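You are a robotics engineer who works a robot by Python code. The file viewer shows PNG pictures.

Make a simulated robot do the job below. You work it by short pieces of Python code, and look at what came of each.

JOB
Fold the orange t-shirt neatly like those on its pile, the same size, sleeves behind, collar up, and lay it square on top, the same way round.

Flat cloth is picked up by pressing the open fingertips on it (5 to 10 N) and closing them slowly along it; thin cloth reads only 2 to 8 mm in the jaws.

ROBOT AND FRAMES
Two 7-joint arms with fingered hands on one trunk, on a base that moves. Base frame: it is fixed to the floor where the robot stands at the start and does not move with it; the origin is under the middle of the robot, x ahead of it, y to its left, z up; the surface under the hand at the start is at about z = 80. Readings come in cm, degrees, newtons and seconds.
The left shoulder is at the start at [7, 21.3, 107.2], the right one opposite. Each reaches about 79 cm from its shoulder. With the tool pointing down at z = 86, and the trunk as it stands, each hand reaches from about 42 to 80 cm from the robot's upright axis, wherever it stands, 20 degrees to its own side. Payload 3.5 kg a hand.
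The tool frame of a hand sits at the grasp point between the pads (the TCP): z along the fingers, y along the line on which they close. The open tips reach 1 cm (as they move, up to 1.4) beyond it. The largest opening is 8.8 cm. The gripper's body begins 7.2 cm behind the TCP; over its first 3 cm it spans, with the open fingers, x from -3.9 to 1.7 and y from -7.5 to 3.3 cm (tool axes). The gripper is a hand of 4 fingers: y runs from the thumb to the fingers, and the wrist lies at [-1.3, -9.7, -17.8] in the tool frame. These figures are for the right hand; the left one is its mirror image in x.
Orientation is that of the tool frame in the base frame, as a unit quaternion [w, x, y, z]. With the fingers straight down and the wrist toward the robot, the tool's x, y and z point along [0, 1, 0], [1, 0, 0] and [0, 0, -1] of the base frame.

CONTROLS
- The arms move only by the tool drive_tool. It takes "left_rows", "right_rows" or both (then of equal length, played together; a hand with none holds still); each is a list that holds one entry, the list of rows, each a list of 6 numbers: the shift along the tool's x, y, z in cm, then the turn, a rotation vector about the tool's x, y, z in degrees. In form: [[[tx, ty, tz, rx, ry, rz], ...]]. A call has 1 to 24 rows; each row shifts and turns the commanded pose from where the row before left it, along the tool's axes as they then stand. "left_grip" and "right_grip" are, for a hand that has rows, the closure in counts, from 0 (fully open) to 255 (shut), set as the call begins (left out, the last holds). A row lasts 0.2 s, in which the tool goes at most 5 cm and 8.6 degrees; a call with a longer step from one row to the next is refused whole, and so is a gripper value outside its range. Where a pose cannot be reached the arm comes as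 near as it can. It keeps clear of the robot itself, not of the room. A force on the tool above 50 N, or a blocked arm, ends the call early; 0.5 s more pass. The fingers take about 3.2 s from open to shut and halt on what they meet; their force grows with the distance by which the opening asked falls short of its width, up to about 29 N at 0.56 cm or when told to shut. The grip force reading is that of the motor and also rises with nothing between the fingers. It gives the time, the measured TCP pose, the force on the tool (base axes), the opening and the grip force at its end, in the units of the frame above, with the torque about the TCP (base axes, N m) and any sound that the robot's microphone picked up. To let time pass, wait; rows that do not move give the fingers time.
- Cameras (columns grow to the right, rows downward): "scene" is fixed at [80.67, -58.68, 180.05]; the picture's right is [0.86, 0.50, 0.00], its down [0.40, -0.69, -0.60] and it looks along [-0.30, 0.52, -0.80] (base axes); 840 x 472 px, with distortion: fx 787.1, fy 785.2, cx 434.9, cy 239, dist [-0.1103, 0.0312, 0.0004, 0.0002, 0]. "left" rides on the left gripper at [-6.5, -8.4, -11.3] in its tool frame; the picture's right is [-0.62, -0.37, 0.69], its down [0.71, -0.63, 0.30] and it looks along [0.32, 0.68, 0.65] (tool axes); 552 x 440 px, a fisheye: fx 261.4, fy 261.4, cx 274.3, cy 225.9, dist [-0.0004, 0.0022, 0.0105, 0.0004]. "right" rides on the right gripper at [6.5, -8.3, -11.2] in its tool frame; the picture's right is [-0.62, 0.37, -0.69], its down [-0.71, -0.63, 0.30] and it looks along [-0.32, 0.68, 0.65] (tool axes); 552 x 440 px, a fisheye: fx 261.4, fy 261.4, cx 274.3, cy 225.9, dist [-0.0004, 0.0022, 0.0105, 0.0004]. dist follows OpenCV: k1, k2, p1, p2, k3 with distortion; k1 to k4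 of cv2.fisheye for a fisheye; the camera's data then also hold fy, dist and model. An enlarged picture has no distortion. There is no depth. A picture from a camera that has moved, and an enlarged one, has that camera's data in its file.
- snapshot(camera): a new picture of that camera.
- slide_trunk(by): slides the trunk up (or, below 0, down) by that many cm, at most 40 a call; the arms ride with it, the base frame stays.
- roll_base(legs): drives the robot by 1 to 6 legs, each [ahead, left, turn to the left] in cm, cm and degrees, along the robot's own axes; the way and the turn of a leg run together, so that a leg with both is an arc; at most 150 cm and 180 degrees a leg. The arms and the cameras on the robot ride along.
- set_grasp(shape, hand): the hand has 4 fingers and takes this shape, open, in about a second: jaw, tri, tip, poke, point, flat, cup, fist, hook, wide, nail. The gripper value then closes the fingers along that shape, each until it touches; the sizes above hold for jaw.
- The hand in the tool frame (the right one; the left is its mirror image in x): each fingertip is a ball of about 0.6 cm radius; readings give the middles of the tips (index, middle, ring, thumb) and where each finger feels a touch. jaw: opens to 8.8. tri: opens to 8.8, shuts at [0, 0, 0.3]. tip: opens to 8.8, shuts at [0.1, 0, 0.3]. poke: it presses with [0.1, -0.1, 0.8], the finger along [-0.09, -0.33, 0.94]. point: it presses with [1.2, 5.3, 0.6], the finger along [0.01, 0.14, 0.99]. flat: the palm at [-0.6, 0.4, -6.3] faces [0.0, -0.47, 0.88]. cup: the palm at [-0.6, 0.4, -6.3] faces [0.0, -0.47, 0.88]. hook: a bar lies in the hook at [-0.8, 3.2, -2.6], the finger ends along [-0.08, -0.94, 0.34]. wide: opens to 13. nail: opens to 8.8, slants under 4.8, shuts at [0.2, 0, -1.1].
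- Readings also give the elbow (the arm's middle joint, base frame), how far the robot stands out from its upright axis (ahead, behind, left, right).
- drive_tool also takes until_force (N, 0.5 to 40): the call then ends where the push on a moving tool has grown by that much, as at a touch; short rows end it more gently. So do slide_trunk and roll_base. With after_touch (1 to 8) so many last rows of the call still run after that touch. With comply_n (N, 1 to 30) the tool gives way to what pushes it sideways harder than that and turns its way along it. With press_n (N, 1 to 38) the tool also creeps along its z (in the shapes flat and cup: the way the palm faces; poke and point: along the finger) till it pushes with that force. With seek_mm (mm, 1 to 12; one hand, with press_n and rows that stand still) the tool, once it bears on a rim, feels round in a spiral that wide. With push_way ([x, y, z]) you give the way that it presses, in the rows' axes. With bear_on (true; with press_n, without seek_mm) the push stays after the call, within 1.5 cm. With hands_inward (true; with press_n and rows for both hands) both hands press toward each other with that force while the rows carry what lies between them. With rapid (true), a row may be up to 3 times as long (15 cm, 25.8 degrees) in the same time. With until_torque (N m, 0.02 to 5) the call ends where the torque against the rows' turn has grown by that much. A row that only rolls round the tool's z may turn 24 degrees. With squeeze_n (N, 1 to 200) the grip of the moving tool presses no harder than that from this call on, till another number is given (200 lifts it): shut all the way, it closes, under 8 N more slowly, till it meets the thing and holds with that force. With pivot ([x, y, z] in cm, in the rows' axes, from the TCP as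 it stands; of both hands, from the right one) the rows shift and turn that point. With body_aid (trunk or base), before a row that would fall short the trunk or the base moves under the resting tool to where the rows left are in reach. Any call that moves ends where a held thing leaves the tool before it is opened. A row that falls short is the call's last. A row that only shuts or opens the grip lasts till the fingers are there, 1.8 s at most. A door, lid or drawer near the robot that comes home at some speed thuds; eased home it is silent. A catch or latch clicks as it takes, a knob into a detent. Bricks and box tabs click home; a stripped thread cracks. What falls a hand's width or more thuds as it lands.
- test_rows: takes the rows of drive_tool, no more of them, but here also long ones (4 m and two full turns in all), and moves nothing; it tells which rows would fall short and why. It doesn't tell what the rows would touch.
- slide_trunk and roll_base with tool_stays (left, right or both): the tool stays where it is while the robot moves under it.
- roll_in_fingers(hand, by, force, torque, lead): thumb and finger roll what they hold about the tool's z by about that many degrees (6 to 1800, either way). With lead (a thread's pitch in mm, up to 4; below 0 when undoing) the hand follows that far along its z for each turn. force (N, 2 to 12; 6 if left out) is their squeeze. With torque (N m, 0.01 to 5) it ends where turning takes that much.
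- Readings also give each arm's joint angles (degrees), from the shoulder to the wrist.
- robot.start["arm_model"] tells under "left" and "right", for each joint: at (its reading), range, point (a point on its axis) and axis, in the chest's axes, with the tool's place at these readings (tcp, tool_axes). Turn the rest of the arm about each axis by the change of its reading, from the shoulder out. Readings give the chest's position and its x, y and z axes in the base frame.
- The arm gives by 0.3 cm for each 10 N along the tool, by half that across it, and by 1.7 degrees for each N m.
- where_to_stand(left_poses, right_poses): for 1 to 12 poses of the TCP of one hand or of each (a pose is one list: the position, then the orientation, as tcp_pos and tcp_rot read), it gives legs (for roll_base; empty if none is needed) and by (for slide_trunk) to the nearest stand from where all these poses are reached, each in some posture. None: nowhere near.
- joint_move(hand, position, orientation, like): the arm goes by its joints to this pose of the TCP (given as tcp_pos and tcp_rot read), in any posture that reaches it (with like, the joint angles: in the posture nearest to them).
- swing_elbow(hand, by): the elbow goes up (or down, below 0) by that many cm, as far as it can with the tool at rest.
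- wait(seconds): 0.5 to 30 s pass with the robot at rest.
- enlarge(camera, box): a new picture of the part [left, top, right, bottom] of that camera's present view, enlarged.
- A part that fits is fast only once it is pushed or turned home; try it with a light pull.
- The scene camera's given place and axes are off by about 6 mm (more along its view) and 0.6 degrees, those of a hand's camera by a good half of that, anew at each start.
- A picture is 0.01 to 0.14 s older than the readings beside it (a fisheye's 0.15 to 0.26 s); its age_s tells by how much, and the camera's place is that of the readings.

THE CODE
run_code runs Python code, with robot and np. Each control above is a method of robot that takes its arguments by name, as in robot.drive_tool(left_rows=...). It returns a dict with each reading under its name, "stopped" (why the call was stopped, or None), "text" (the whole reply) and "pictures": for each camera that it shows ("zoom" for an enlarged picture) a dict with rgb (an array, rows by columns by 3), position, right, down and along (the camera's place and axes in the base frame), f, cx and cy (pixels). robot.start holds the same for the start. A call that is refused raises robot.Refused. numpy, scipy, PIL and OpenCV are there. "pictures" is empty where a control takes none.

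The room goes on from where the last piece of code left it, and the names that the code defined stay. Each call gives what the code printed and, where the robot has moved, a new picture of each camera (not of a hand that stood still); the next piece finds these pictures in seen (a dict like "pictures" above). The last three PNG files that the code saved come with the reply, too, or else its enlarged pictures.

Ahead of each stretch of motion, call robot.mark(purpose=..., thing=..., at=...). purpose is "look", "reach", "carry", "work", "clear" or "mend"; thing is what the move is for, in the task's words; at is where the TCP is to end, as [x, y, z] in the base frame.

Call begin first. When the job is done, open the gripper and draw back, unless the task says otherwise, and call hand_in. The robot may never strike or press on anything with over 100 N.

Request:
begin()

```text
The code runs in /workdir/runs/start0.
time: 0.0
left_tcp_pos: [55.32, 10.19, 103.89]
left_tcp_rot: [0.004, 0.709, 0.705, 0.001]
left_wrist_force: [0.0, 0.0, 0.0]
left_moment: [0.0, 0.0, 0.0]
left_opening: 8.76
left_gripper_force: 0.1
left_shape: jaw
left_fingertips: [[-0.52, 4.92, 0.19], [0.9, 5.01, 0.32], [2.28, 4.94, -0.06], [0.01, -5.05, 0.13]]
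left_joint angles: [157.3, 3.7, 27.0, 99.8, 26.6, -21.0, 0.9]
left_elbow: [20.82, 21.9, 133.39]
right_tcp_pos: [47.59, -29.51, 99.6]
right_tcp_rot: [-0.002, 0.71, 0.704, -0.001]
right_wrist_force: [0.0, 0.0, 0.0]
right_moment: [0.0, 0.0, 0.0]
right_opening: 8.76
right_gripper_force: 0.1
right_shape: jaw
right_fingertips: [[0.45, 4.86, 0.15], [-0.88, 5.01, 0.31], [-2.32, 4.98, -0.02], [0.02, -4.96, 0.07]]
right_joint angles: [159.0, -14.0, -38.8, 120.8, -39.4, -8.3, -5.6]
right_elbow: [19.5, -15.91, 133.48]
trunk travel left (down, up): [-63.5, 20.5]
robot x, y, heading: [0.12, 0.16, 0.0]
stands out: [62.0, 26.0, 28.0, 34.0]
chest position: [0.31, -0.04, 107.16]
chest axes: [[1.0, 0.0, -0.0028], [0.0, 1.0, 0.0003], [0.0028, -0.0003, 1.0]]
at 0 s; pictures: scene, right, left
```

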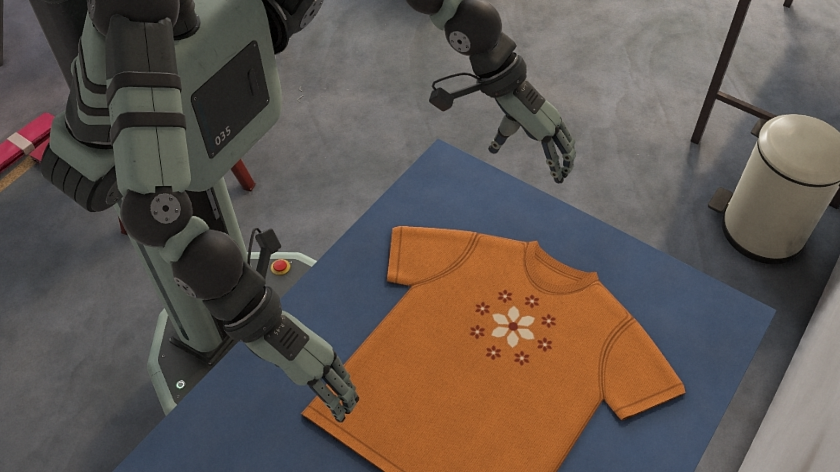

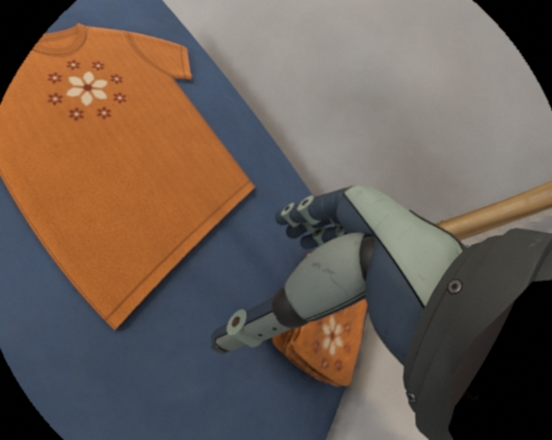

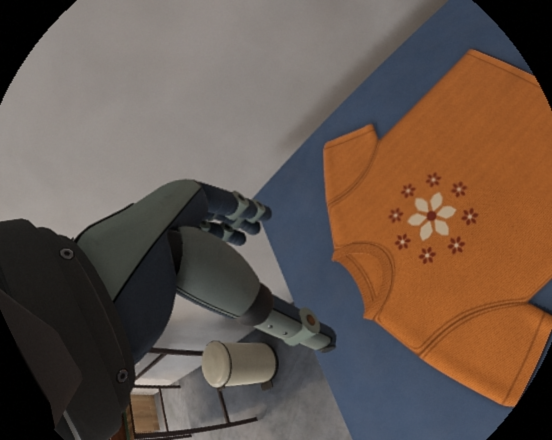

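```python
import cv2, numpy as np
from PIL import Image
from scipy.spatial.transform import Rotation as R
S=robot.start
print(S.keys())
for k,p in S['pictures'].items():
    print(k,{a:(b if a!='rgb' else b.shape) for a,b in p.items()})
print(S['arm_model'])
def proj(p,P):
    P=np.asarray(P,float); sh=P.shape[:-1]
    d=P.reshape(-1,3)-np.array(p['position'])
    X=d@np.array(p['right']);Y=d@np.array(p['down']);Z=d@np.array(p['along'])
    fx=p['f'];fy=p.get('fy',fx);dist=p.get('dist',None)
    if p.get('model','')=='fisheye' or (dist is not None and len(dist)==4):
        r=np.hypot(X,Y);th=np.arctan2(r,Z)
        td=th*(1+dist[0]*th**2+dist[1]*th**4+dist[2]*th**6+dist[3]*th**8)
        u=fx*td*X/np.maximum(r,1e-9)+p['cx'];v=fy*td*Y/np.maximum(r,1e-9)+p['cy']
        bad=th>1.4
    else:
        x=X/Z;y=Y/Z;r2=x*x+y*y
        if dist is not None:
            k1,k2,p1,p2,k3=dist
            c=1+k1*r2+k2*r2**2+k3*r2**3
            x,y=x*c+2*p1*x*y+p2*(r2+2*x*x),y*c+p1*(r2+2*y*y)+2*p2*x*y
        u=fx*x+p['cx'];v=fy*y+p['cy'];bad=(Z<=0)|(r2>1.5)
    u[bad]=-1e4;v[bad]=-1e4
    return np.stack([u,v],-1).reshape(sh+(2,))
def ray(p,uv):
    fx=p['f'];fy=p.get('fy',fx);dist=p.get('dist',None)
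    K=np.array([[fx,0,p['cx']],[0,fy,p['cy']],[0,0,1.]])
    a=np.array(uv,float).reshape(-1,1,2)
    if dist is not None and len(dist)==4:
        xd=(a[:,0,0]-p['cx'])/fx;yd=(a[:,0,1]-p['cy'])/fy;td=np.hypot(xd,yd);th=td.copy()
        for i in range(30): th=td/(1+dist[0]*th**2+dist[1]*th**4+dist[2]*th**6+dist[3]*th**8)
        c=np.stack([np.sin(th)*xd/td,np.sin(th)*yd/td,np.cos(th)],-1)
    else:
        n=cv2.undistortPoints(a,K,None if dist is None else np.array(dist,float)).reshape(-1,2)
        c=np.c_[n,np.ones(len(n))]
    d=c@np.array([p['right'],p['down'],p['along']]);return d/np.linalg.norm(d,axis=1,keepdims=True)
def onz(p,uv,z=80):
    d=ray(p,uv);o=np.array(p['position']);return o+d*((z-o[2])/d[:,2:3])
def ortho(p,x0=20,x1=110,y0=-90,y1=50,z=80,s=8,grid=True,step=10):
    # picture: up = +x, right = -y
    ys=y1-(np.arange(int((y1-y0)*s))+.5)/s; xs=x1-(np.arange(int((x1-x0)*s))+.5)/s
    YY,XX=np.meshgrid(ys,xs);uv=proj(p,np.stack([XX,YY,np.full_like(XX,z)],-1)).astype(np.float32)
    im=cv2.remap(np.ascontiguousarray(p['rgb']),uv[...,0],uv[...,1],cv2.INTER_CUBIC)
    if grid:
        g=im.copy()
        for x in range(int(np.ceil(x0/step)*step),int(x1)+1,step):
            r=int((x1-x)*s);cv2.line(g,(0,r),(im.shape[1],r),(255,255,255),1);cv2.putText(im,str(x),(2,r-2),0,.4,(255,255,0),1);cv2.putText(g,str(x),(2,r-2),0,.4,(255,255,0),1)
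        for y in range(int(np.ceil(y0/step)*step),int(y1)+1,step):
            c=int((y1-y)*s);cv2.line(g,(c,0),(c,im.shape[0]),(255,255,255),1);cv2.putText(im,str(y),(c+2,12),0,.4,(255,255,0),1);cv2.putText(g,str(y),(c+2,12),0,.4,(255,255,0),1)
        im=cv2.addWeighted(im,.7,g,.3,0)
    return im
def save(im,n): Image.fromarray(im).save(n)
P0=S['pictures']
for k in P0: save(ortho(P0[k]),f'o_{k}.png')
```

```text
dict_keys(['stopped', 'text', 'time', 'left_tcp_pos', 'left_tcp_rot', 'left_wrist_force', 'left_moment', 'left_opening', 'left_gripper_force', 'left_shape', 'left_fingertips', 'left_joint angles', 'left_elbow', 'right_tcp_pos', 'right_tcp_rot', 'right_wrist_force', 'right_moment', 'right_opening', 'right_gripper_force', 'right_shape', 'right_fingertips', 'right_joint angles', 'right_elbow', 'trunk travel left (down, up)', 'robot x, y, heading', 'stands out', 'chest position', 'chest axes', 'pictures', 'arm_model'])
scene {'position': array([ 80.67, -58.68, 180.05]), 'right': array([0.865 , 0.5017, 0.    ]), 'down': array([ 0.4003, -0.6902, -0.6028]), 'along': array([-0.3024,  0.5214, -0.7979]), 'f': 787.1, 'cx': 434.9, 'cy': 239.0, 'fy': 785.2, 'dist': array([-0.1103,  0.0312,  0.0004,  0.0002,  0.    ]), 'model': 'radial', 'age_s': 0.117, 'rgb': (472, 840, 3)}
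right {'position': array([ 39.29, -23.  , 110.74]), 'right': array([ 0.365 , -0.6253,  0.6898]), 'down': array([-0.6368, -0.7081, -0.305 ]), 'along': array([ 0.6792, -0.3279, -0.6566]), 'f': 261.4, 'cx': 274.3, 'cy': 225.9, 'fy': 261.4, 'dist': array([-0.0004,  0.0022,  0.0105,  0.0004]), 'model': 'fisheye', 'age_s': 0.201, 'rgb': (440, 552, 3)}
left {'position': array([ 46.81,   3.79, 115.02]), 'right': array([-0.3662, -0.6194, -0.6945]), 'down': array([-0.6241,  0.7171, -0.3104]), 'along': array([ 0.6902,  0.3199, -0.6491]), 'f': 261.4, 'cx': 274.3, 'cy': 225.9, 'fy': 261.4, 'dist': array([-0.0004,  0.0022,  0.0105,  0.0004]), 'model': 'fisheye', 'age_s': 0.179, 'rgb': (440, 552, 3)}
{'left': {'at': [157.33, 3.71, 27.04, 99.84, 26.57, -21.01, 0.89], 'range': [[-66.0, 170.0], [-23.0, 147.0], [-147.0, 147.0], [2.0, 144.0], [-84.0, 84.0], [-115.0, 115.0], [-172.0, 172.0]], 'point': [[6.7, 14.57, 0.03], [6.7, 21.32, 0.03], [10.08, 21.9, 8.19], [20.38, 21.93, 26.33], [38.65, 11.74, 18.46], [44.83, 11.65, 14.71], [48.2, 11.61, 10.36]], 'axis': [[0.0, -1.0, 0.0003], [-0.9238, 0.0001, 0.3828], [-0.382, -0.065, -0.9219], [0.3979, 0.8888, -0.2276], [0.5189, -0.0135, 0.8547], [-0.0175, -0.9998, -0.0051], [-0.6118, 0.0067, 0.791]], 'slides': [False, False, False, False, False, False, False], 'tcp': [54.74, 10.26, -2.95], 'tool_axes': [[0.0053, 1.0, -0.0044], [0.9999, -0.0052, 0.0126], [0.0126, -0.0044, -0.9999]]}, 'right': {'at': [158.96, -14.0, -38.83, 120.78, -39.41, -8.29, -5.62], 'range': [[-66.0, 170.0], [-23.0, 147.0], [-147.0, 147.0], [2.0, 144.0], [-84.0, 84.0], [-115.0, 115.0], [-172.0, 172.0]], 'point': [[6.7, -14.51, 0.04], [6.7, -21.26, 0.04], [9.76, -19.11, 8.07], [19.17, -15.87, 26.4], [32.15, -30.5, 15.58], [37.3, -30.64, 10.51], [40.62, -30.67, 6.12]], 'axis': [[0.0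, -1.0, 0.0003], [0.9343, -0.0001, -0.3565], [0.3459, 0.2422, 0.9065], [0.5186, 0.7558, -0.3998], [-0.6973, 0.1032, -0.7093], [-0.0866, -0.9945, -0.0596], [0.6036, -0.0048, -0.7973]], 'slides': [False, False, False, False, False, False, False], 'tcp': [47.03, -29.45, -7.25], 'tool_axes': [[0.0086, 1.0, 0.0005], [1.0, -0.0086, 0.0022], [0.0022, 0.0005, -1.0]]}}
at 0 s; pictures: o_scene.png, o_right.png, o_left.png
```

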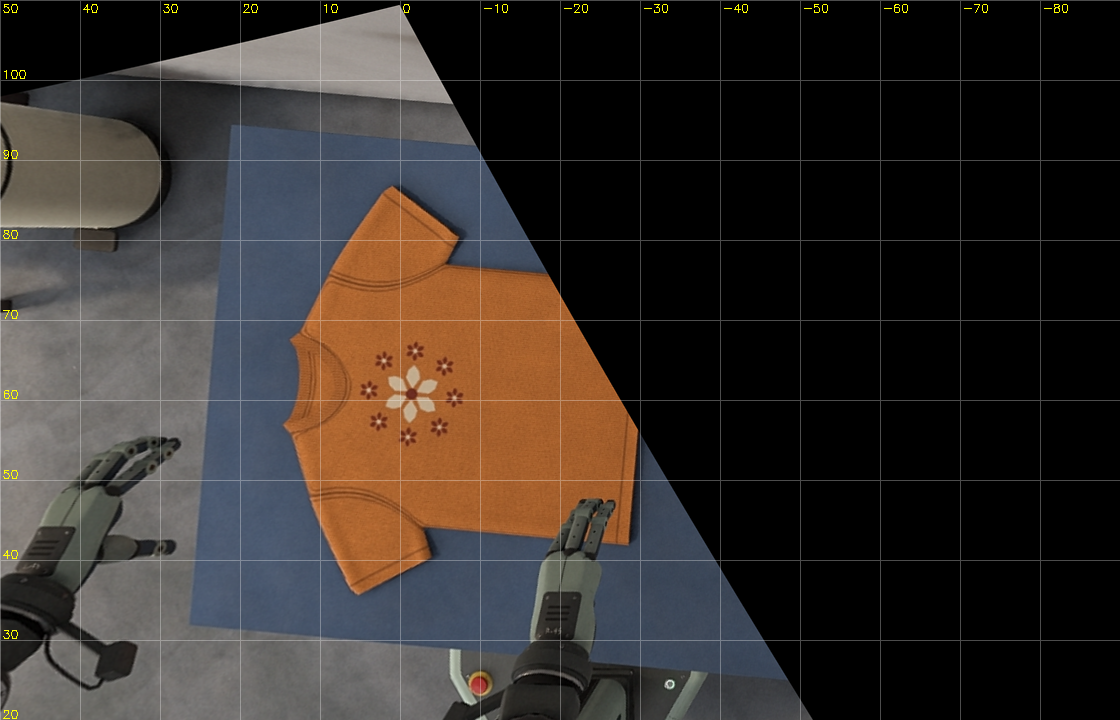

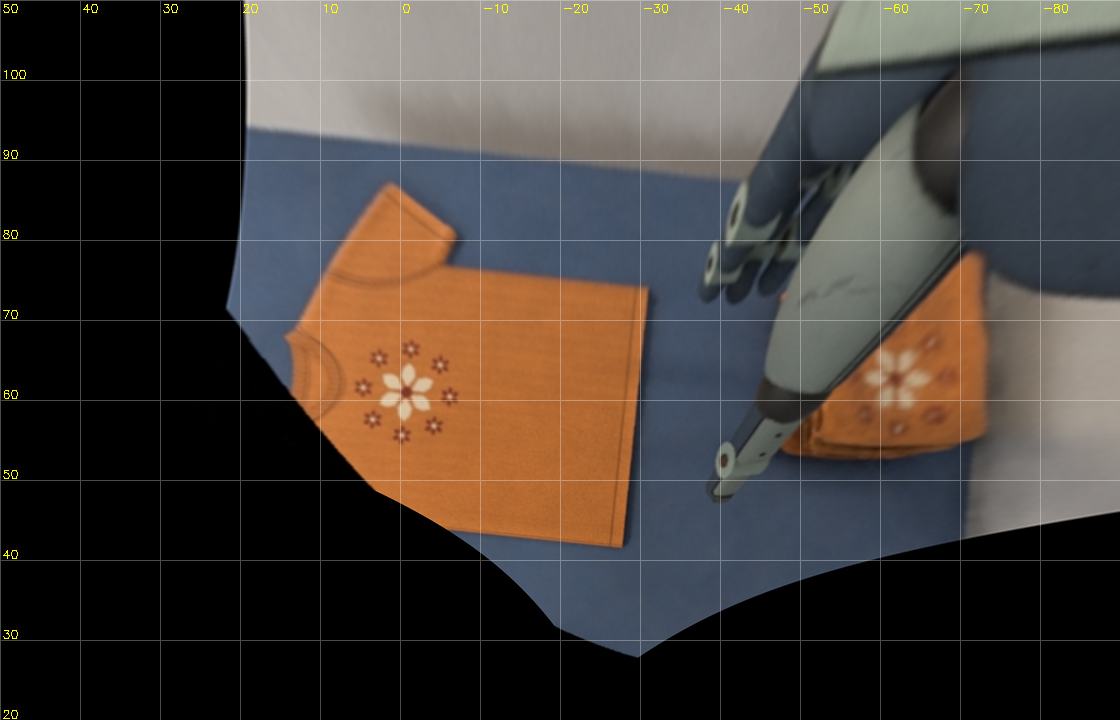

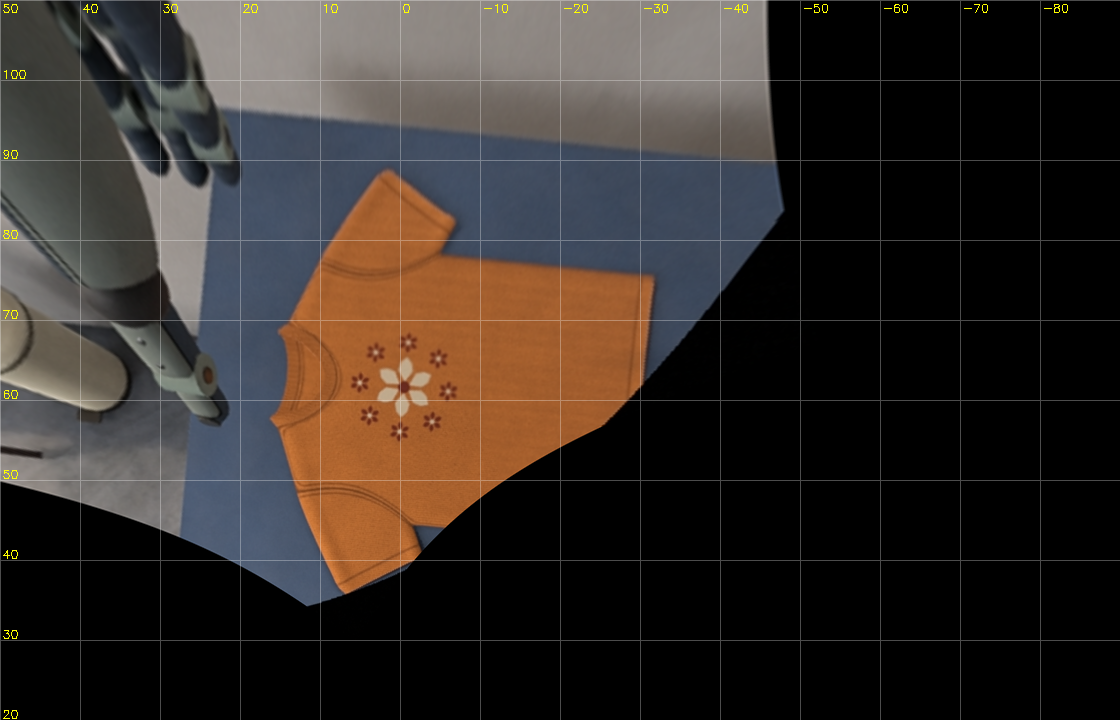

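```python
z1=robot.enlarge(camera='right',box=[255,280,385,400])['pictures']['zoom']
z2=robot.enlarge(camera='scene',box=[370,200,700,440])['pictures']['zoom']
print({a:(b if a!='rgb' else b.shape) for a,b in z1.items()})
save(z1['rgb'],'z1.png');save(z2['rgb'],'z2.png')
save(ortho(z1,40,85,-80,-35,z=84,s=20,step=5),'z1o.png')
```

```text
{'position': array([ 39.29, -23.  , 110.74]), 'right': array([ 0.365 , -0.6253,  0.6898]), 'down': array([-0.6368, -0.7081, -0.305 ]), 'along': array([ 0.6792, -0.3279, -0.6566]), 'f': 868.5, 'cx': 80.0, 'cy': -183.0, 'age_s': 0.201, 'rgb': (552, 552, 3)}
at 0 s; pictures: z1.png, z2.png, z1o.png
```

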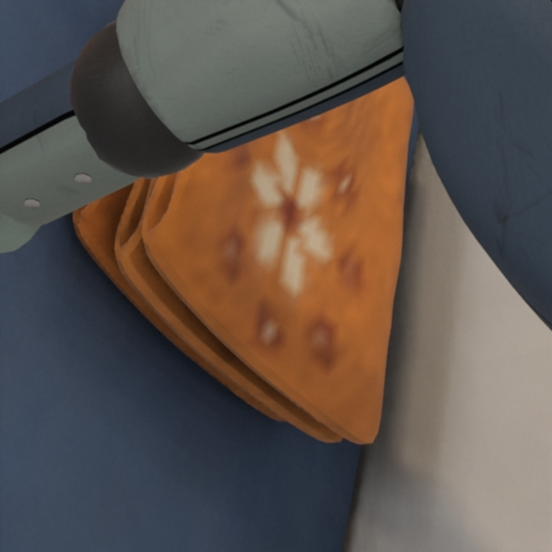

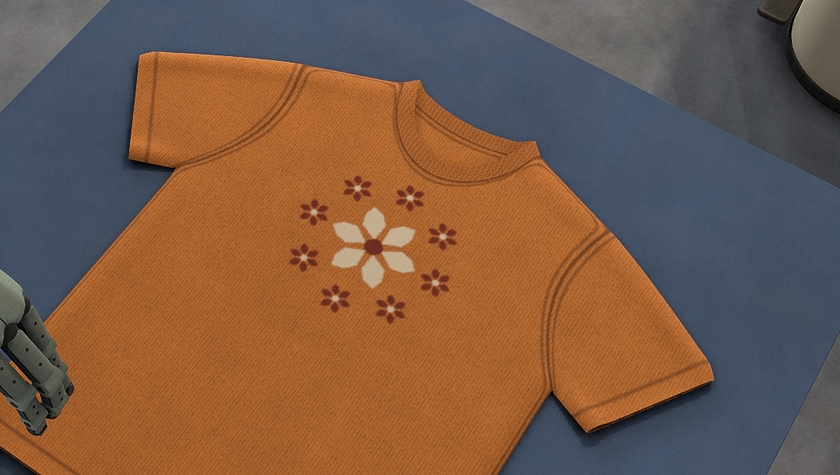

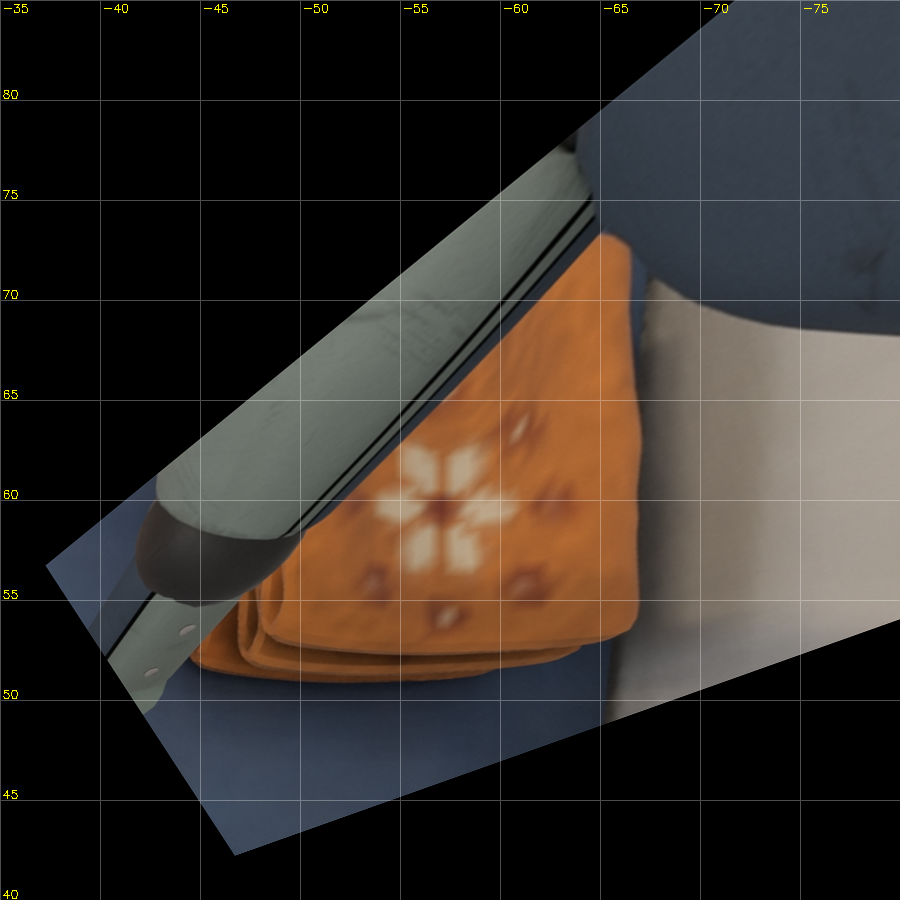

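```python
a=robot.enlarge(camera='scene',box=[0,0,420,472])['pictures']['zoom']
b=robot.enlarge(camera='scene',box=[580,300,720,440])['pictures']['zoom']
save(a['rgb'],'a.png');save(b['rgb'],'b.png')
save(cv2.resize(P0['right']['rgb'],None,fx=2,fy=2,interpolation=cv2.INTER_CUBIC),'c.png')
sc=P0['scene']
print('wall foot',onz(sc,[[838,242],[745,470]],0))
print('table',onz(sc,[[439,139],[776,311],[697,470],[115,470]],80))
print('base',onz(sc,[[280,267],[316,262],[300,253],[152,345],[148,365],[165,412],[162,311]],25))
```

```text
wall foot [[115.50849654 117.51668789   0.        ]
 [111.56671802  36.12043166   0.        ]]
table [[ 32.24388039  26.25918979  80.        ]
 [ 94.48110352  20.82436347  80.        ]
 [ 92.12072973  -9.14773412  80.        ]
 [ 25.26181342 -48.14753648  80.        ]]
base [[ -6.18769328  16.53074349  25.        ]
 [  0.50892269  22.142571    25.        ]
 [ -4.45841114  22.38198036  25.        ]
 [-18.55332951 -15.81314927  25.        ]
 [-15.84701004 -20.166094    25.        ]
 [ -4.85541688 -26.8804426   25.        ]
 [-22.71981566  -7.69646385  25.        ]]
at 0 s; pictures: a.png, b.png, c.png
```

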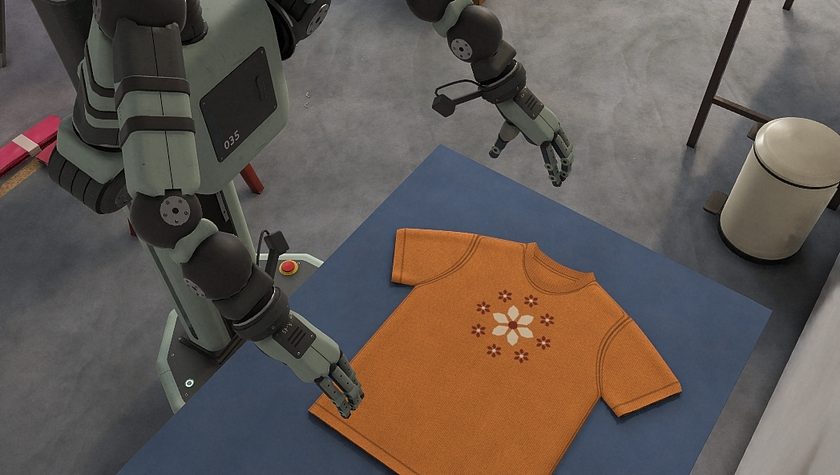

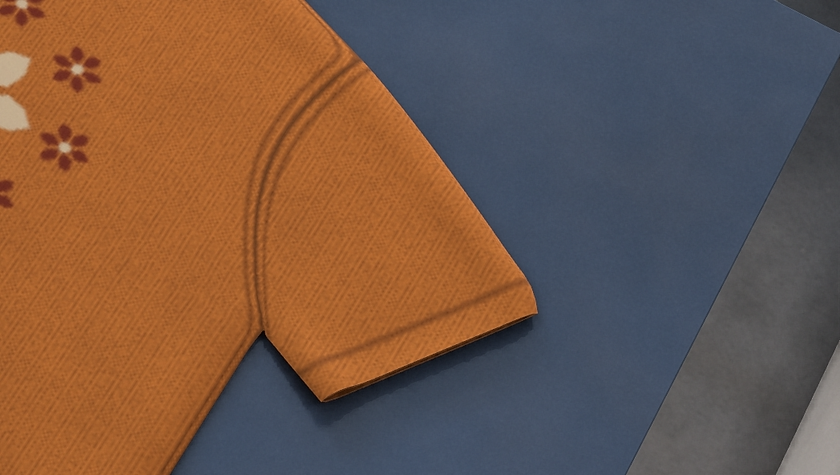

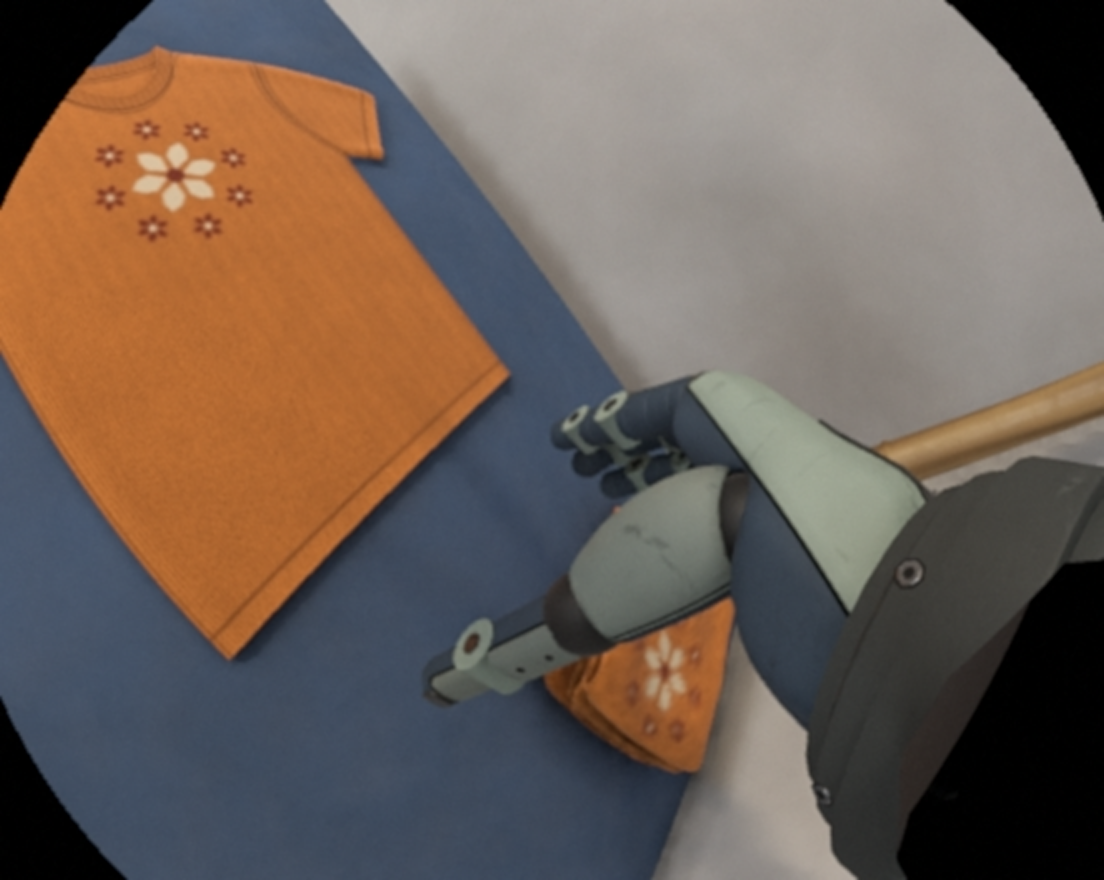

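```python
from scipy import ndimage as ndi
def zoom(cam,box): return robot.enlarge(camera=cam,box=[int(b) for b in box])['pictures']['zoom']
def tri(ps,uvs):
    A=np.zeros((3,3));b=np.zeros(3)
    for p,uv in zip(ps,uvs):
        d=ray(p,[uv])[0];M=np.eye(3)-np.outer(d,d);A+=M;b+=M@np.array(p['position'])
    X=np.linalg.solve(A,b)
    return X,[float(np.linalg.norm(np.cross(X-np.array(p['position']),ray(p,[uv])[0]))) for p,uv in zip(ps,uvs)]
def flowers(p,c,z,s=20,half=9):
    x0,x1,y0,y1=c[0]-half,c[0]+half,c[1]-half,c[1]+half
    im=ortho(p,x0,x1,y0,y1,z,s,False).astype(float)
    g=ndi.gaussian_filter(im[...,1],s*0.55)
    mn=(g==ndi.minimum_filter(g,int(s*2.4)))&(g<np.median(g)-7)
    rr,cc=np.nonzero(mn)
    return np.c_[x1-(rr+.5)/s,y1-(cc+.5)/s]
F={}
for k in P0:
    f=flowers(P0[k],(61,-1),80.5); c=f.mean(0); r=np.linalg.norm(f-c,axis=1); f=f[(r>4)&(r<7)]; c=f.mean(0)
    f=f[np.argsort(np.arctan2(*(f-c).T[::-1])%(2*np.pi)+0)]
    F[k]=f; print(k,len(f),c,np.linalg.norm(f-c,axis=1).mean())
C={k:proj(P0[k],np.r_[F[k].mean(0),80.5]) for k in F}
for ks in (['scene','left'],['scene','right'],['left','right'],list(F)):
    print(ks,tri([P0[k] for k in ks],[C[k] for k in ks]))
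for k in P0: save(ortho(P0[k],32,92,-35,20,80.7,16,step=5),f'o_{k}.png')
```

```text
scene 6 [60.03333333 -3.45833333] 4.867847140254894
right 4 [60.4375 -1.225 ] 5.1799790796139416
left 8 [61.325  -0.6375] 5.355298309511489
['scene', 'left'] (array([60.71840365, -1.67929604, 79.24820871]), [1.3964547182282427, 1.396454718228258])
['scene', 'right'] (array([59.90295997, -2.70457662, 81.00433898]), [0.9206409311147061, 0.9206409311147004])
['left', 'right'] (array([61.35265003, -0.63802795, 79.686248  ]), [0.3010469049853862, 0.30104690498536985])
['scene', 'right', 'left'] (array([60.61924658, -1.52689846, 79.94839717]), [1.6488032103988226, 0.5677527335608287, 1.2166178218149637])
at 0 s; pictures: o_scene.png, o_right.png, o_left.png
```

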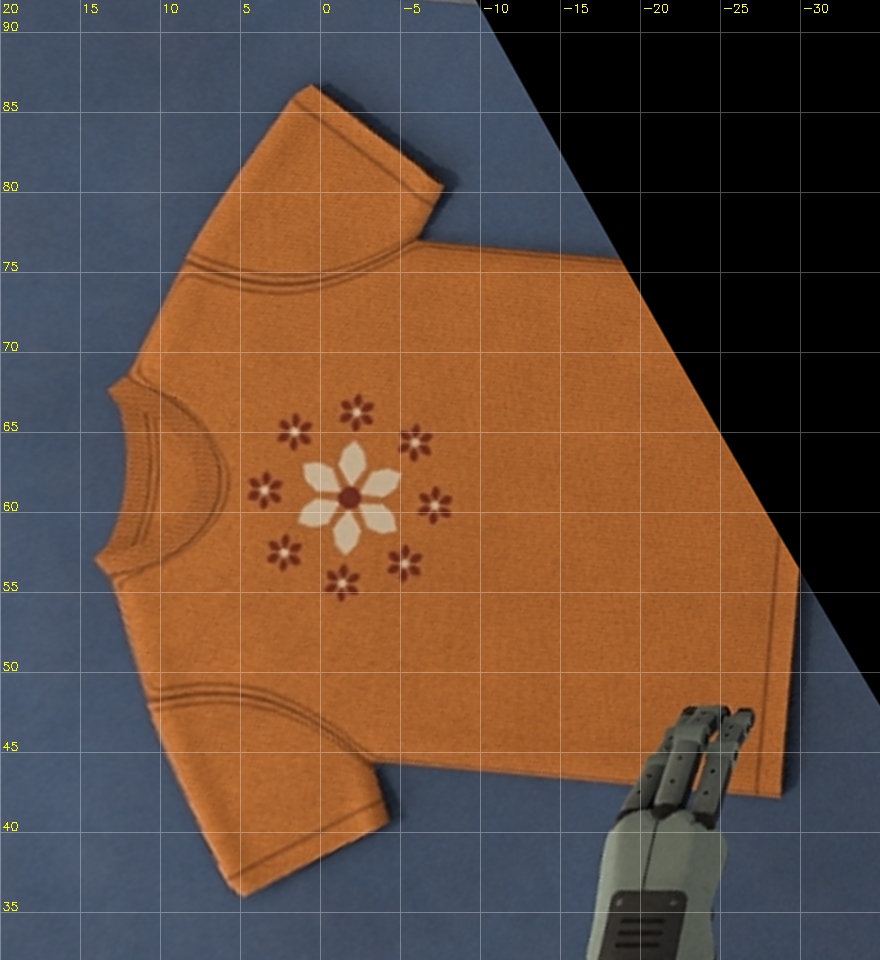

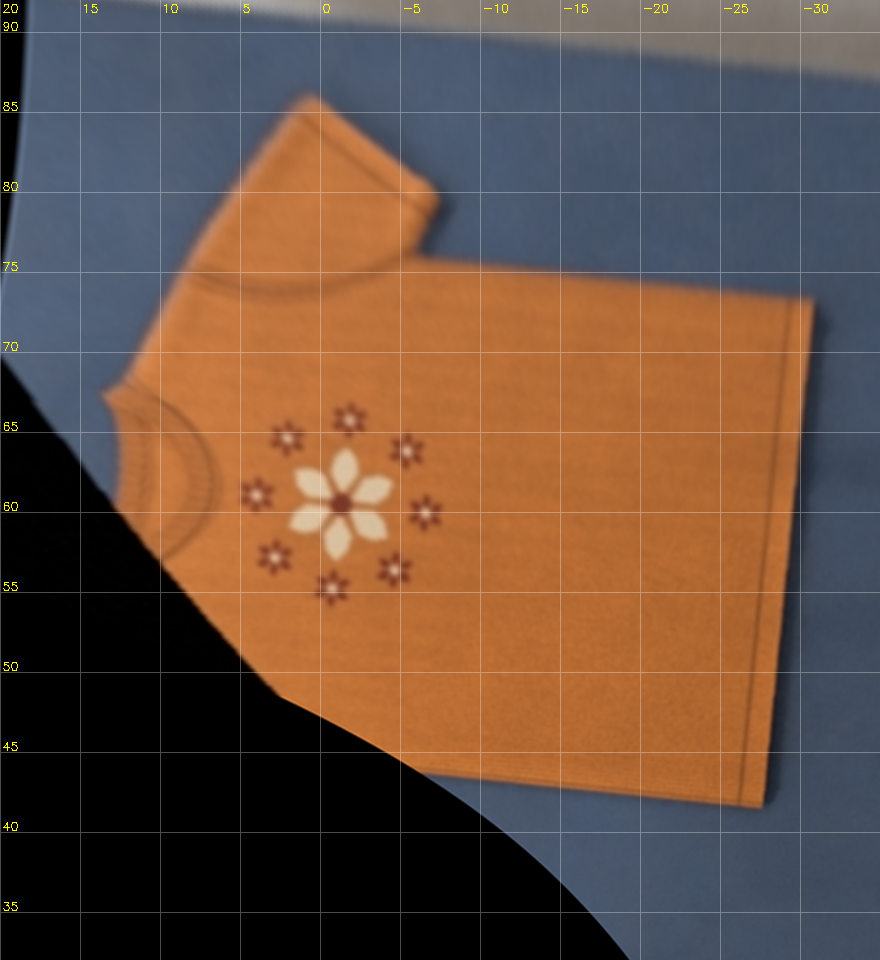

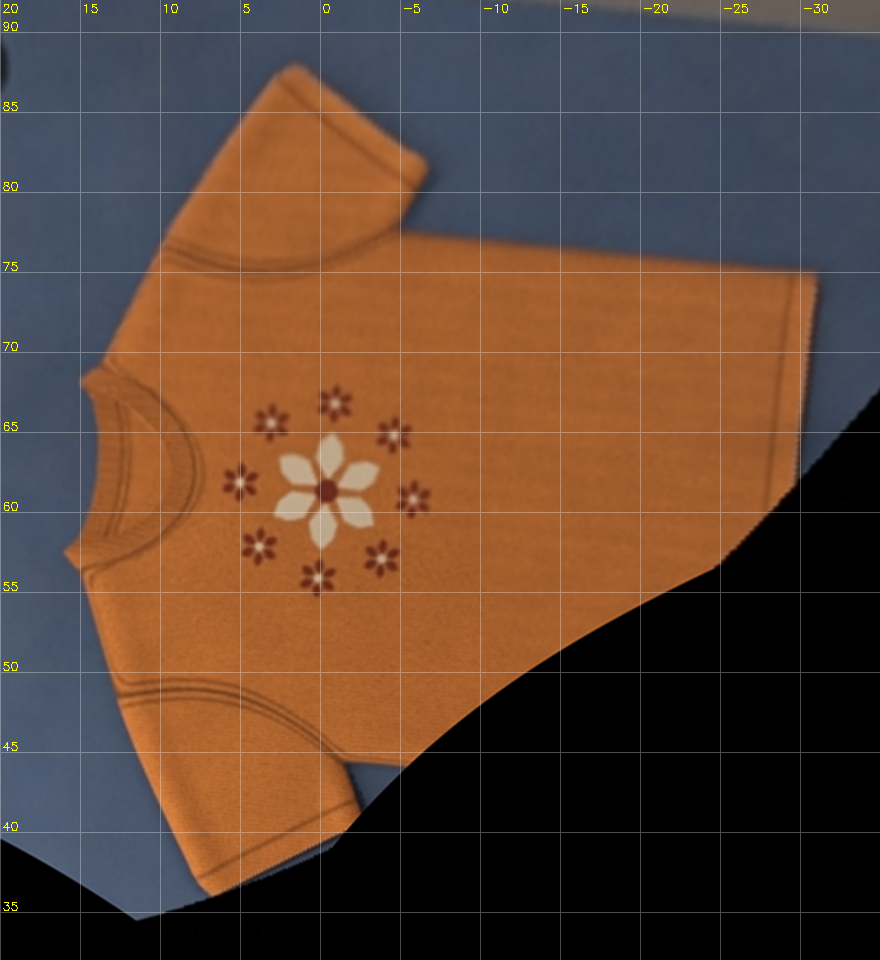

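```python
from scipy.optimize import least_squares
AM=S['arm_model']
def fk(h,q,full=False):
    m=AM[h];Rm=np.eye(3);t=np.zeros(3);pts=[]
    for i in range(7):
        a=np.array(m['axis'][i]);a/=np.linalg.norm(a);p=np.array(m['point'][i])
        pts.append(Rm@p+t)
        Ri=R.from_rotvec(a*np.radians(q[i]-m['at'][i])).as_matrix()
        t=t+Rm@(p-Ri@p);Rm=Rm@Ri
    T=Rm@np.array(m['tcp'])+t;A=Rm@np.array(m['tool_axes']).T
    return (T,A,np.array(pts)) if full else (T,A)
R0=np.array([[0,1,0],[1,0,0],[0,0,-1.]]).T
def ori(yaw=0,pitch=0,roll=0):
    # yaw about base z; pitch>0: fingertips lean forward (wrist lower, toward robot); roll>0: fingertips lean to the left
    return R.from_euler('z',yaw,degrees=True).as_matrix()@R.from_euler('y',-pitch,degrees=True).as_matrix()@R.from_euler('x',roll,degrees=True).as_matrix()@R0
def ik(h,P,Rt,base=(0,0,0),cz=107.16,q0=None):
    B=R.from_euler('z',base[2],degrees=True).as_matrix()
    Pc=B.T@(np.array(P,float)-np.array([base[0]+.3,base[1],cz]));Rc=B.T@Rt
    rg=np.array(AM[h]['range']);q0=np.array(AM[h]['at']) if q0 is None else np.array(q0)
    q0=np.clip(q0,rg[:,0]+1,rg[:,1]-1)
    def f(q):
        T,A=fk(h,q);m=np.minimum(q-rg[:,0],rg[:,1]-q)
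        return np.r_[T-Pc,R.from_matrix(A@Rc.T).as_rotvec()*30,0.001*(q-q0),0.02*np.maximum(0,20-m)]
    r=least_squares(f,q0,bounds=(rg[:,0],rg[:,1]),max_nfev=60)
    m=np.minimum(r.x-rg[:,0],rg[:,1]-r.x)
    return r.x,np.linalg.norm(r.fun[:6]),m.min(),int(m.argmin())
np.set_printoptions(precision=2,suppress=True,linewidth=160)
def show(tag,h,P,Rt,**k):
    q,e,m,j=ik(h,P,Rt,**k);print(tag,h,np.round(P,1),'err %.2f margin %.0f j%d'%(e,m,j+1),np.round(q));return q
show('g','left',[52.5,9,81],ori(-5));show('g','right',[49.5,-26,81],ori(-5))
for cz in (107,117):
  for phi in (85,60,45):
    v=np.array([np.cos(np.radians(phi)),np.sin(np.radians(phi)),0]);u=np.array([v[1],-v[0],0])
    M=np.array([53,-3,0.])
    for tag,d,z,pt in (('top',0,117,0),('rev',21,101,0),('end',0,82,25)):
        for h,s in (('left',1),('right',-1)):
            show(f'{cz} {phi} {tag}',h,M+s*17.5*v+d*u+[0,0,z],ori(phi-90,pt),cz=cz)
```

```text
g left [52.5  9.  81. ] err 0.00 margin 22 j2 [130.  -1.  23. 110.  21.  16.   4.]
g right [ 49.5 -26.   81. ] err 0.00 margin 20 j2 [134.  -3. -15. 120. -13.  22.  -0.]
107 85 top left [ 54.5  14.4 117. ] err 0.00 margin 17 j1 [153.  18.  53.  76.  65. -33. -36.]
107 85 top right [ 51.5 -20.4 117. ] err 0.03 margin 0 j1 [170. -18. -27.  91. -39. -41.  24.]
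107 85 rev left [ 75.4  12.6 101. ] err 1.04 margin 10 j4 [107.  -6.   1.  12.   0. -57.   2.]
107 85 rev right [ 72.4 -22.3 101. ] err 0.00 margin 21 j2 [122.  -2. -15.  42. -17. -43.  19.]
107 85 end left [54.5 14.4 82. ] err 0.00 margin 24 j4 [126.   4.  13. 120.  10.  55.  -3.]
107 85 end right [ 51.5 -20.4  82. ] err 0.00 margin 16 j4 [128.  -3.   6. 128.  23.  60.  23.]
107 60 top left [ 61.8  12.2 117. ] err 0.00 margin 23 j1 [147.   6.  20.  56.   6. -58. -27.]
107 60 top right [ 44.2 -18.2 117. ] err 6.12 margin 0 j2 [170. -23. -29.  85. -44. -59.  53.]
107 60 rev left [ 79.9   1.7 101. ] err 7.13 margin 9 j4 [105. -10.  15.  11.   0. -51. -20.]
107 60 rev right [ 62.4 -28.7 101. ] err 0.00 margin 20 j2 [144.  -3.  -8.  83.  10. -29.  20.]
107 60 end left [61.8 12.2 82. ] err 0.00 margin 42 j2 [117.  19.  13.  96. -25.  23. -50.]
107 60 end right [ 44.2 -18.2  82. ] err 0.04 margin 0 j2 [121. -23.  29. 133.  79.  26.  92.]
107 45 top left [ 65.4   9.4 117. ] err 0.24 margin 13 j4 [124.  -1.  25.  15.   0. -81. -35.]
107 45 top right [ 40.6 -15.4 117. ] err 7.72 margin 0 j2 [167. -23. -28.  65. -84. -81. 113.]
107 45 rev left [ 80.2  -5.5 101. ] err 9.86 margin 9 j2 [104. -14.  23.  11.   0. -51. -32.]
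107 45 rev right [ 55.5 -30.2 101. ] err 0.00 margin 16 j1 [154.  -3.  -3.  99.  23. -26.  29.]
107 45 end left [65.4  9.4 82. ] err 0.00 margin 42 j2 [108.  19.  19.  76. -29.   1. -55.]
107 45 end right [ 40.6 -15.4  82. ] err 1.45 margin 0 j2 [122. -23.  41. 128.  84.   4.  94.]
117 85 top left [ 54.5  14.4 117. ] err 0.00 margin 20 j1 [150.  23.  47.  96.  52. -19. -23.]
117 85 top right [ 51.5 -20.4 117. ] err 0.03 margin 0 j1 [170. -12. -11. 108. -15. -25.  11.]
117 85 rev left [ 75.4  12.6 101. ] err 0.14 margin 14 j4 [100.  -6.   0.  16.   0. -47.   2.]
117 85 rev right [ 72.4 -22.3 101. ] err 0.00 margin 20 j2 [116.  -3. -14.  50. -12. -29.  15.]
117 85 end left [54.5 14.4 82. ] err 0.00 margin 20 j2 [108.  -3.   7. 108.   5.  62.  -0.]
117 85 end right [ 51.5 -20.4  82. ] err 0.00 margin 29 j4 [106.  16.  15. 115.  10.  70. -10.]
117 60 top left [ 61.8  12.2 117. ] err 0.00 margin 25 j1 [145.  10.  21.  75.   7. -39. -30.]
117 60 top right [ 44.2 -18.2 117. ] err 5.96 margin 0 j2 [170. -23.  -9. 109.  -9. -36.  37.]
117 60 rev left [ 79.9   1.7 101. ] err 6.38 margin 9 j4 [ 96. -11.  14.  11.   0. -44. -22.]
117 60 rev right [ 62.4 -28.7 101. ] err 0.00 margin 20 j2 [135.  -3.  -8.  87.   9. -15.  24.]
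117 60 end left [61.8 12.2 82. ] err 0.00 margin 38 j2 [ 99.  15.  10.  83. -33.  27. -52.]
117 60 end right [ 44.2 -18.2  82. ] err 0.54 margin 0 j2 [ 98. -23.  20. 116.  84.  34.  93.]
117 45 top left [ 65.4   9.4 117. ] err 0.00 margin 29 j2 [132.   6.  23.  52.  -2. -54. -37.]
117 45 top right [ 40.6 -15.4 117. ] err 0.01 margin 3 j1 [167.  10.  51. 118.  73. -34.  37.]
117 45 rev left [ 80.2  -5.5 101. ] err 9.19 margin 9 j2 [ 96. -14.  22.  11.   0. -44. -35.]
117 45 rev right [ 55.5 -30.2 101. ] err 0.00 margin 20 j2 [143.  -3.  -3. 103.  21. -12.  36.]
117 45 end left [65.4  9.4 82. ] err 0.00 margin 38 j2 [ 90.  15.  18.  60. -36.   2. -56.]
117 45 end right [ 40.6 -15.4  82. ] err 3.10 margin 0 j2 [100. -23.  29. 113.  84.  16.  93.]
at 0 s; pictures: none, as the robot has not moved
```

```python
for base in [(-2,-25,20),(-2,-30,30),(-3,-40,30),(-3,-40,45),(-3,-45,55)]:
    print(base)
    for z in (81,108):
        show('g2','left',[50,-8,z],ori(65),base=base,cz=110)
        show('g2','right',[65,-9.5,z],ori(90),base=base,cz=110)
for base in [(-3,-40,-5),(-4,-48,-5),(-3,-40,-15)]:
    print(base)
    for x,z,pt in ((76,106,0),(54,86,25)):
        show('lay','left',[x,-50,z],ori(-20,pt),base=base,cz=110)
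        show('lay','right',[x,-65,z],ori(5,pt),base=base,cz=110)
```

```text
(-2, -25, 20)
g2 left [50 -8 81] err 0.09 margin 0 j2 [ 97. -23.  57.  50.  84.   5.  28.]
g2 right [65.  -9.5 81. ] err 0.96 margin 10 j4 [ 84.   0.  36.  12.  -0. -60. -78.]
g2 left [ 50  -8 108] err 1.97 margin 0 j5 [138. -23.  49.  56.  84. -35.  16.]
g2 right [ 65.   -9.5 108. ] err 1.77 margin 10 j4 [110.   0.  35.  12.  -0. -81. -63.]
(-2, -30, 30)
g2 left [50 -8 81] err 1.36 margin 0 j2 [ 88. -23.  78.  38.  84.  29.   6.]
g2 right [65.  -9.5 81. ] err 0.01 margin 20 j4 [ 88.  10.  28.  22. -14. -53. -62.]
g2 left [ 50  -8 108] err 3.46 margin 0 j2 [134. -23.  58.  51.  84. -25.   8.]
g2 right [ 65.   -9.5 108. ] err 0.50 margin 11 j4 [111.   7.  31.  13.  -0. -80. -60.]
(-3, -40, 30)
g2 left [50 -8 81] err 0.04 margin 3 j2 [ 95. -20.  49.  38.  70.   1.   8.]
g2 right [65.  -9.5 81. ] err 4.61 margin 9 j4 [ 84.  -1.  34.  11.  -0. -51. -68.]
g2 left [ 50  -8 108] err 1.58 margin 0 j2 [131. -23.  35.  42.  72. -39.   2.]
g2 right [ 65.   -9.5 108. ] err 5.26 margin 9 j4 [109.  -1.  31.  11.  -0. -71. -55.]
(-3, -40, 45)
g2 left [50 -8 81] err 1.69 margin 0 j2 [ 62. -23. 126.  40.  15.  82. -93.]
g2 right [65.  -9.5 81. ] err 0.13 margin 14 j4 [ 85.  17.  35.  16.  -1. -54. -69.]
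g2 left [ 50  -8 108] err 6.97 margin 0 j2 [125. -23.  73.  40.  81.  -6.  -9.]
g2 right [ 65.   -9.5 108. ] err 0.93 margin 10 j4 [111.  15.  26.  12.  -0. -77. -55.]
(-3, -45, 55)
g2 left [50 -8 81] err 5.89 margin 0 j2 [ 61. -23. 123.  43.  20.  73. -93.]
g2 right [65.  -9.5 81. ] err 0.01 margin 20 j4 [ 88.  27.  27.  22. -11. -49. -57.]
g2 left [ 50  -8 108] err 10.07 margin 0 j2 [121. -23.  82.  41.  75.   3. -16.]
g2 right [ 65.   -9.5 108. ] err 0.55 margin 11 j4 [113.  23.  22.  13.  -0. -76. -53.]
(-3, -40, -5)
lay left [ 76 -50 106] err 7.65 margin 5 j2 [107. -18.   3.  11.   0. -51.   4.]
lay right [ 76 -65 106] err 5.75 margin 9 j4 [107.   0.   6.  11.  -0. -53. -10.]
lay left [ 54 -50  86] err 0.00 margin 20 j2 [113.  -3.  45.  97.  34.  44.  -8.]
lay right [ 54 -65  86] err 0.00 margin 20 j2 [125.  -3. -14. 110. -28.  45. -16.]
(-4, -48, -5)
lay left [ 76 -50 106] err 6.18 margin 9 j4 [107. -11.   6.  11.   0. -52.  -4.]
lay right [ 76 -65 106] err 6.45 margin 9 j4 [107.  -7.   4.  11.  -0. -52.  -2.]
lay left [ 54 -50  86] err 0.00 margin 20 j2 [123.  -3.  25. 107.  14.  44.  -6.]
lay right [ 54 -65  86] err 0.00 margin 20 j2 [126.  -3.   7. 109.  -2.  45.  -6.]
(-3, -40, -15)
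lay left [ 76 -50 106] err 4.41 margin 9 j4 [108.  -8.   0.  11.   0. -55.   3.]
lay right [ 76 -65 106] err 8.93 margin 9 j4 [106. -10.   9.  11.  -0. -49.  -9.]
lay left [ 54 -50  86] err 0.00 margin 20 j2 [121.  -3.  31. 107.  35.  45.  10.]
lay right [ 54 -65  86] err 0.00 margin 20 j2 [123.  -3.   2. 101. -18.  37. -19.]
at 0 s; pictures: none, as the robot has not moved
```

```python
for base in [(-4,-45,-5),(-4,-52,-5)]:
  for pt in (25,40):
    print(base,pt)
    show('lay','left',[76,-50,105],ori(-15,pt),base=base,cz=113)
    show('lay','right',[76,-65,105],ori(10,pt),base=base,cz=113)
for phi,base in [(85,(-3,-35,30)),(85,(-4,-42,35)),(72,(-3,-35,20)),(72,(-3,-40,25))]:
    print(phi,base)
    v=np.array([np.cos(np.radians(phi)),np.sin(np.radians(phi)),0]);u=np.array([v[1],-v[0],0])
    M=np.array([54,-12,0.])
    for z,pt in ((81,0),(106,25)):
        show('g2','left',M-7.5*u+[0,0,z],ori(phi-20,pt),base=base,cz=113)
        show('g2','right',M+7.5*u+[0,0,z],ori(phi+5,pt),base=base,cz=113)
for phi in (85,72):
    v=np.array([np.cos(np.radians(phi)),np.sin(np.radians(phi)),0]);u=np.array([v[1],-v[0],0])
    M=np.array([47,-9,0.])
    for tag,d,z,pt in (('top',5,116,15),('rev',21,101,10),('end',0,82,25)):
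        for h,s in (('left',1),('right',-1)):
            show(f'{phi} {tag}',h,M+s*17.5*v+d*u+[0,0,z],ori(phi-90+(0 if s>0 else 5),pt),cz=120)
```

```text
(-4, -45, -5) 25
lay left [ 76 -50 105] err 0.24 margin 7 j2 [101. -16.  -4.  14.   1. -25.   8.]
lay right [ 76 -65 105] err 0.10 margin 15 j4 [102.   0.  19.  17.  -1. -26. -21.]
(-4, -45, -5) 40
lay left [ 76 -50 105] err 0.00 margin 20 j2 [107.  -3.  39.  43.  13.  14. -31.]
lay right [ 76 -65 105] err 0.00 margin 20 j2 [111.  -3.  -8.  44. -16.  11.   2.]
(-4, -52, -5) 25
lay left [ 76 -50 105] err 0.00 margin 20 j2 [113.  -3.  20.  39.   9. -12. -17.]
lay right [ 76 -65 105] err 0.20 margin 13 j4 [101.  -8.  11.  15.   0. -25. -10.]
(-4, -52, -5) 40
lay left [ 76 -50 105] err 0.00 margin 22 j2 [116.  -1.  16.  56.   2.  16. -13.]
lay right [ 76 -65 105] err 0.00 margin 19 j2 [111.  -4.  15.  45.  -3.   9. -14.]
85 (-3, -35, 30)
g2 left [ 46.5 -11.3  81. ] err 0.05 margin 0 j2 [ 92. -23.  59.  49.  79.  13.  20.]
g2 right [ 61.5 -12.7  81. ] err 0.00 margin 24 j4 [ 87.   7.  17.  26. -26. -44. -49.]
g2 left [ 46.5 -11.3 106. ] err 3.58 margin 0 j2 [135. -23.  57.  78.  84.  -2.  32.]
g2 right [ 61.5 -12.7 106. ] err 0.00 margin 23 j5 [116.  15.   1.  45. -61. -27. -23.]
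85 (-4, -42, 35)
g2 left [ 46.5 -11.3  81. ] err 0.01 margin 12 j2 [ 61. -11. 129.  48.  56.  86. -51.]
g2 right [ 61.5 -12.7  81. ] err 1.30 margin 10 j4 [ 81.   4.  36.  12.  -0. -51. -70.]
g2 left [ 46.5 -11.3 106. ] err 1.76 margin 0 j2 [127. -23.  57.  65.  84.   7.  20.]
g2 right [ 61.5 -12.7 106. ] err 0.00 margin 35 j4 [110.  17.  15.  37. -47. -36. -28.]
72 (-3, -35, 20)
g2 left [46.9 -9.7 81. ] err 0.00 margin 18 j2 [104.  -5.  46.  81.  65.  12.  29.]
g2 right [ 61.1 -14.3  81. ] err 0.01 margin 19 j2 [ 85.  -4.  22.  22. -12. -42. -49.]
g2 left [ 46.9  -9.7 106. ] err 0.02 margin 6 j2 [144. -17.  44.  97.  71.  -2.  40.]
g2 right [ 61.1 -14.3 106. ] err 0.00 margin 21 j2 [120.  -2.  -9.  51. -57.  -9. -14.]
72 (-3, -40, 25)
g2 left [46.9 -9.7 81. ] err 0.00 margin 19 j2 [102.  -4.  48.  75.  62.  13.  18.]
g2 right [ 61.1 -14.3  81. ] err 0.30 margin 12 j4 [ 82.  -5.  30.  14.  -0. -44. -57.]
g2 left [ 46.9  -9.7 106. ] err 0.01 margin 10 j2 [140. -13.  44.  94.  69.   4.  32.]
g2 right [ 61.1 -14.3 106. ] err 0.00 margin 20 j2 [120.  -3. -11.  51. -54.  -8. -11.]
85 top left [ 53.5   8.  116. ] err 0.00 margin 20 j1 [150.  17.  48. 114.  47.   7.  -2.]
85 top right [ 50.5 -26.9 116. ] err 0.02 margin 4 j1 [166. -12. -30. 125. -32.   6.  -6.]
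85 rev left [ 69.4   6.6 101. ] err 0.00 margin 20 j2 [119.  -3.  26.  69.  22.  -2. -10.]
85 rev right [ 66.4 -28.3 101. ] err 0.00 margin 20 j2 [125.  -3. -24.  83. -23.   5.   6.]
85 end left [48.5  8.4 82. ] err 0.00 margin 27 j2 [ 94.   4.  32. 110.  38.  75.   6.]
85 end right [ 45.5 -26.4  82. ] err 0.04 margin 8 j2 [ 87. -15. -40. 116. -65.  84. -23.]
72 top left [ 57.2   6.1 116. ] err 0.00 margin 20 j1 [150.  14.  36. 106.  24.   2. -16.]
72 top right [ 46.3 -27.2 116. ] err 0.60 margin 0 j2 [170. -23. -30. 134. -28.   8.   7.]
72 rev left [ 72.4   1.2 101. ] err 0.00 margin 19 j2 [107.  -4.  40.  46.  24. -11. -34.]
72 rev right [ 61.6 -32.1 101. ] err 0.00 margin 20 j2 [132.  -3. -22.  97. -13.  11.  11.]
72 end left [52.4  7.6 82. ] err 0.00 margin 20 j2 [101.  -3.   7. 104. -20.  62. -30.]
72 end right [ 41.6 -25.6  82. ] err 0.00 margin 19 j4 [ 95.   5. -12. 125. -44.  91. -30.]
at 0 s; pictures: none, as the robot has not moved
```

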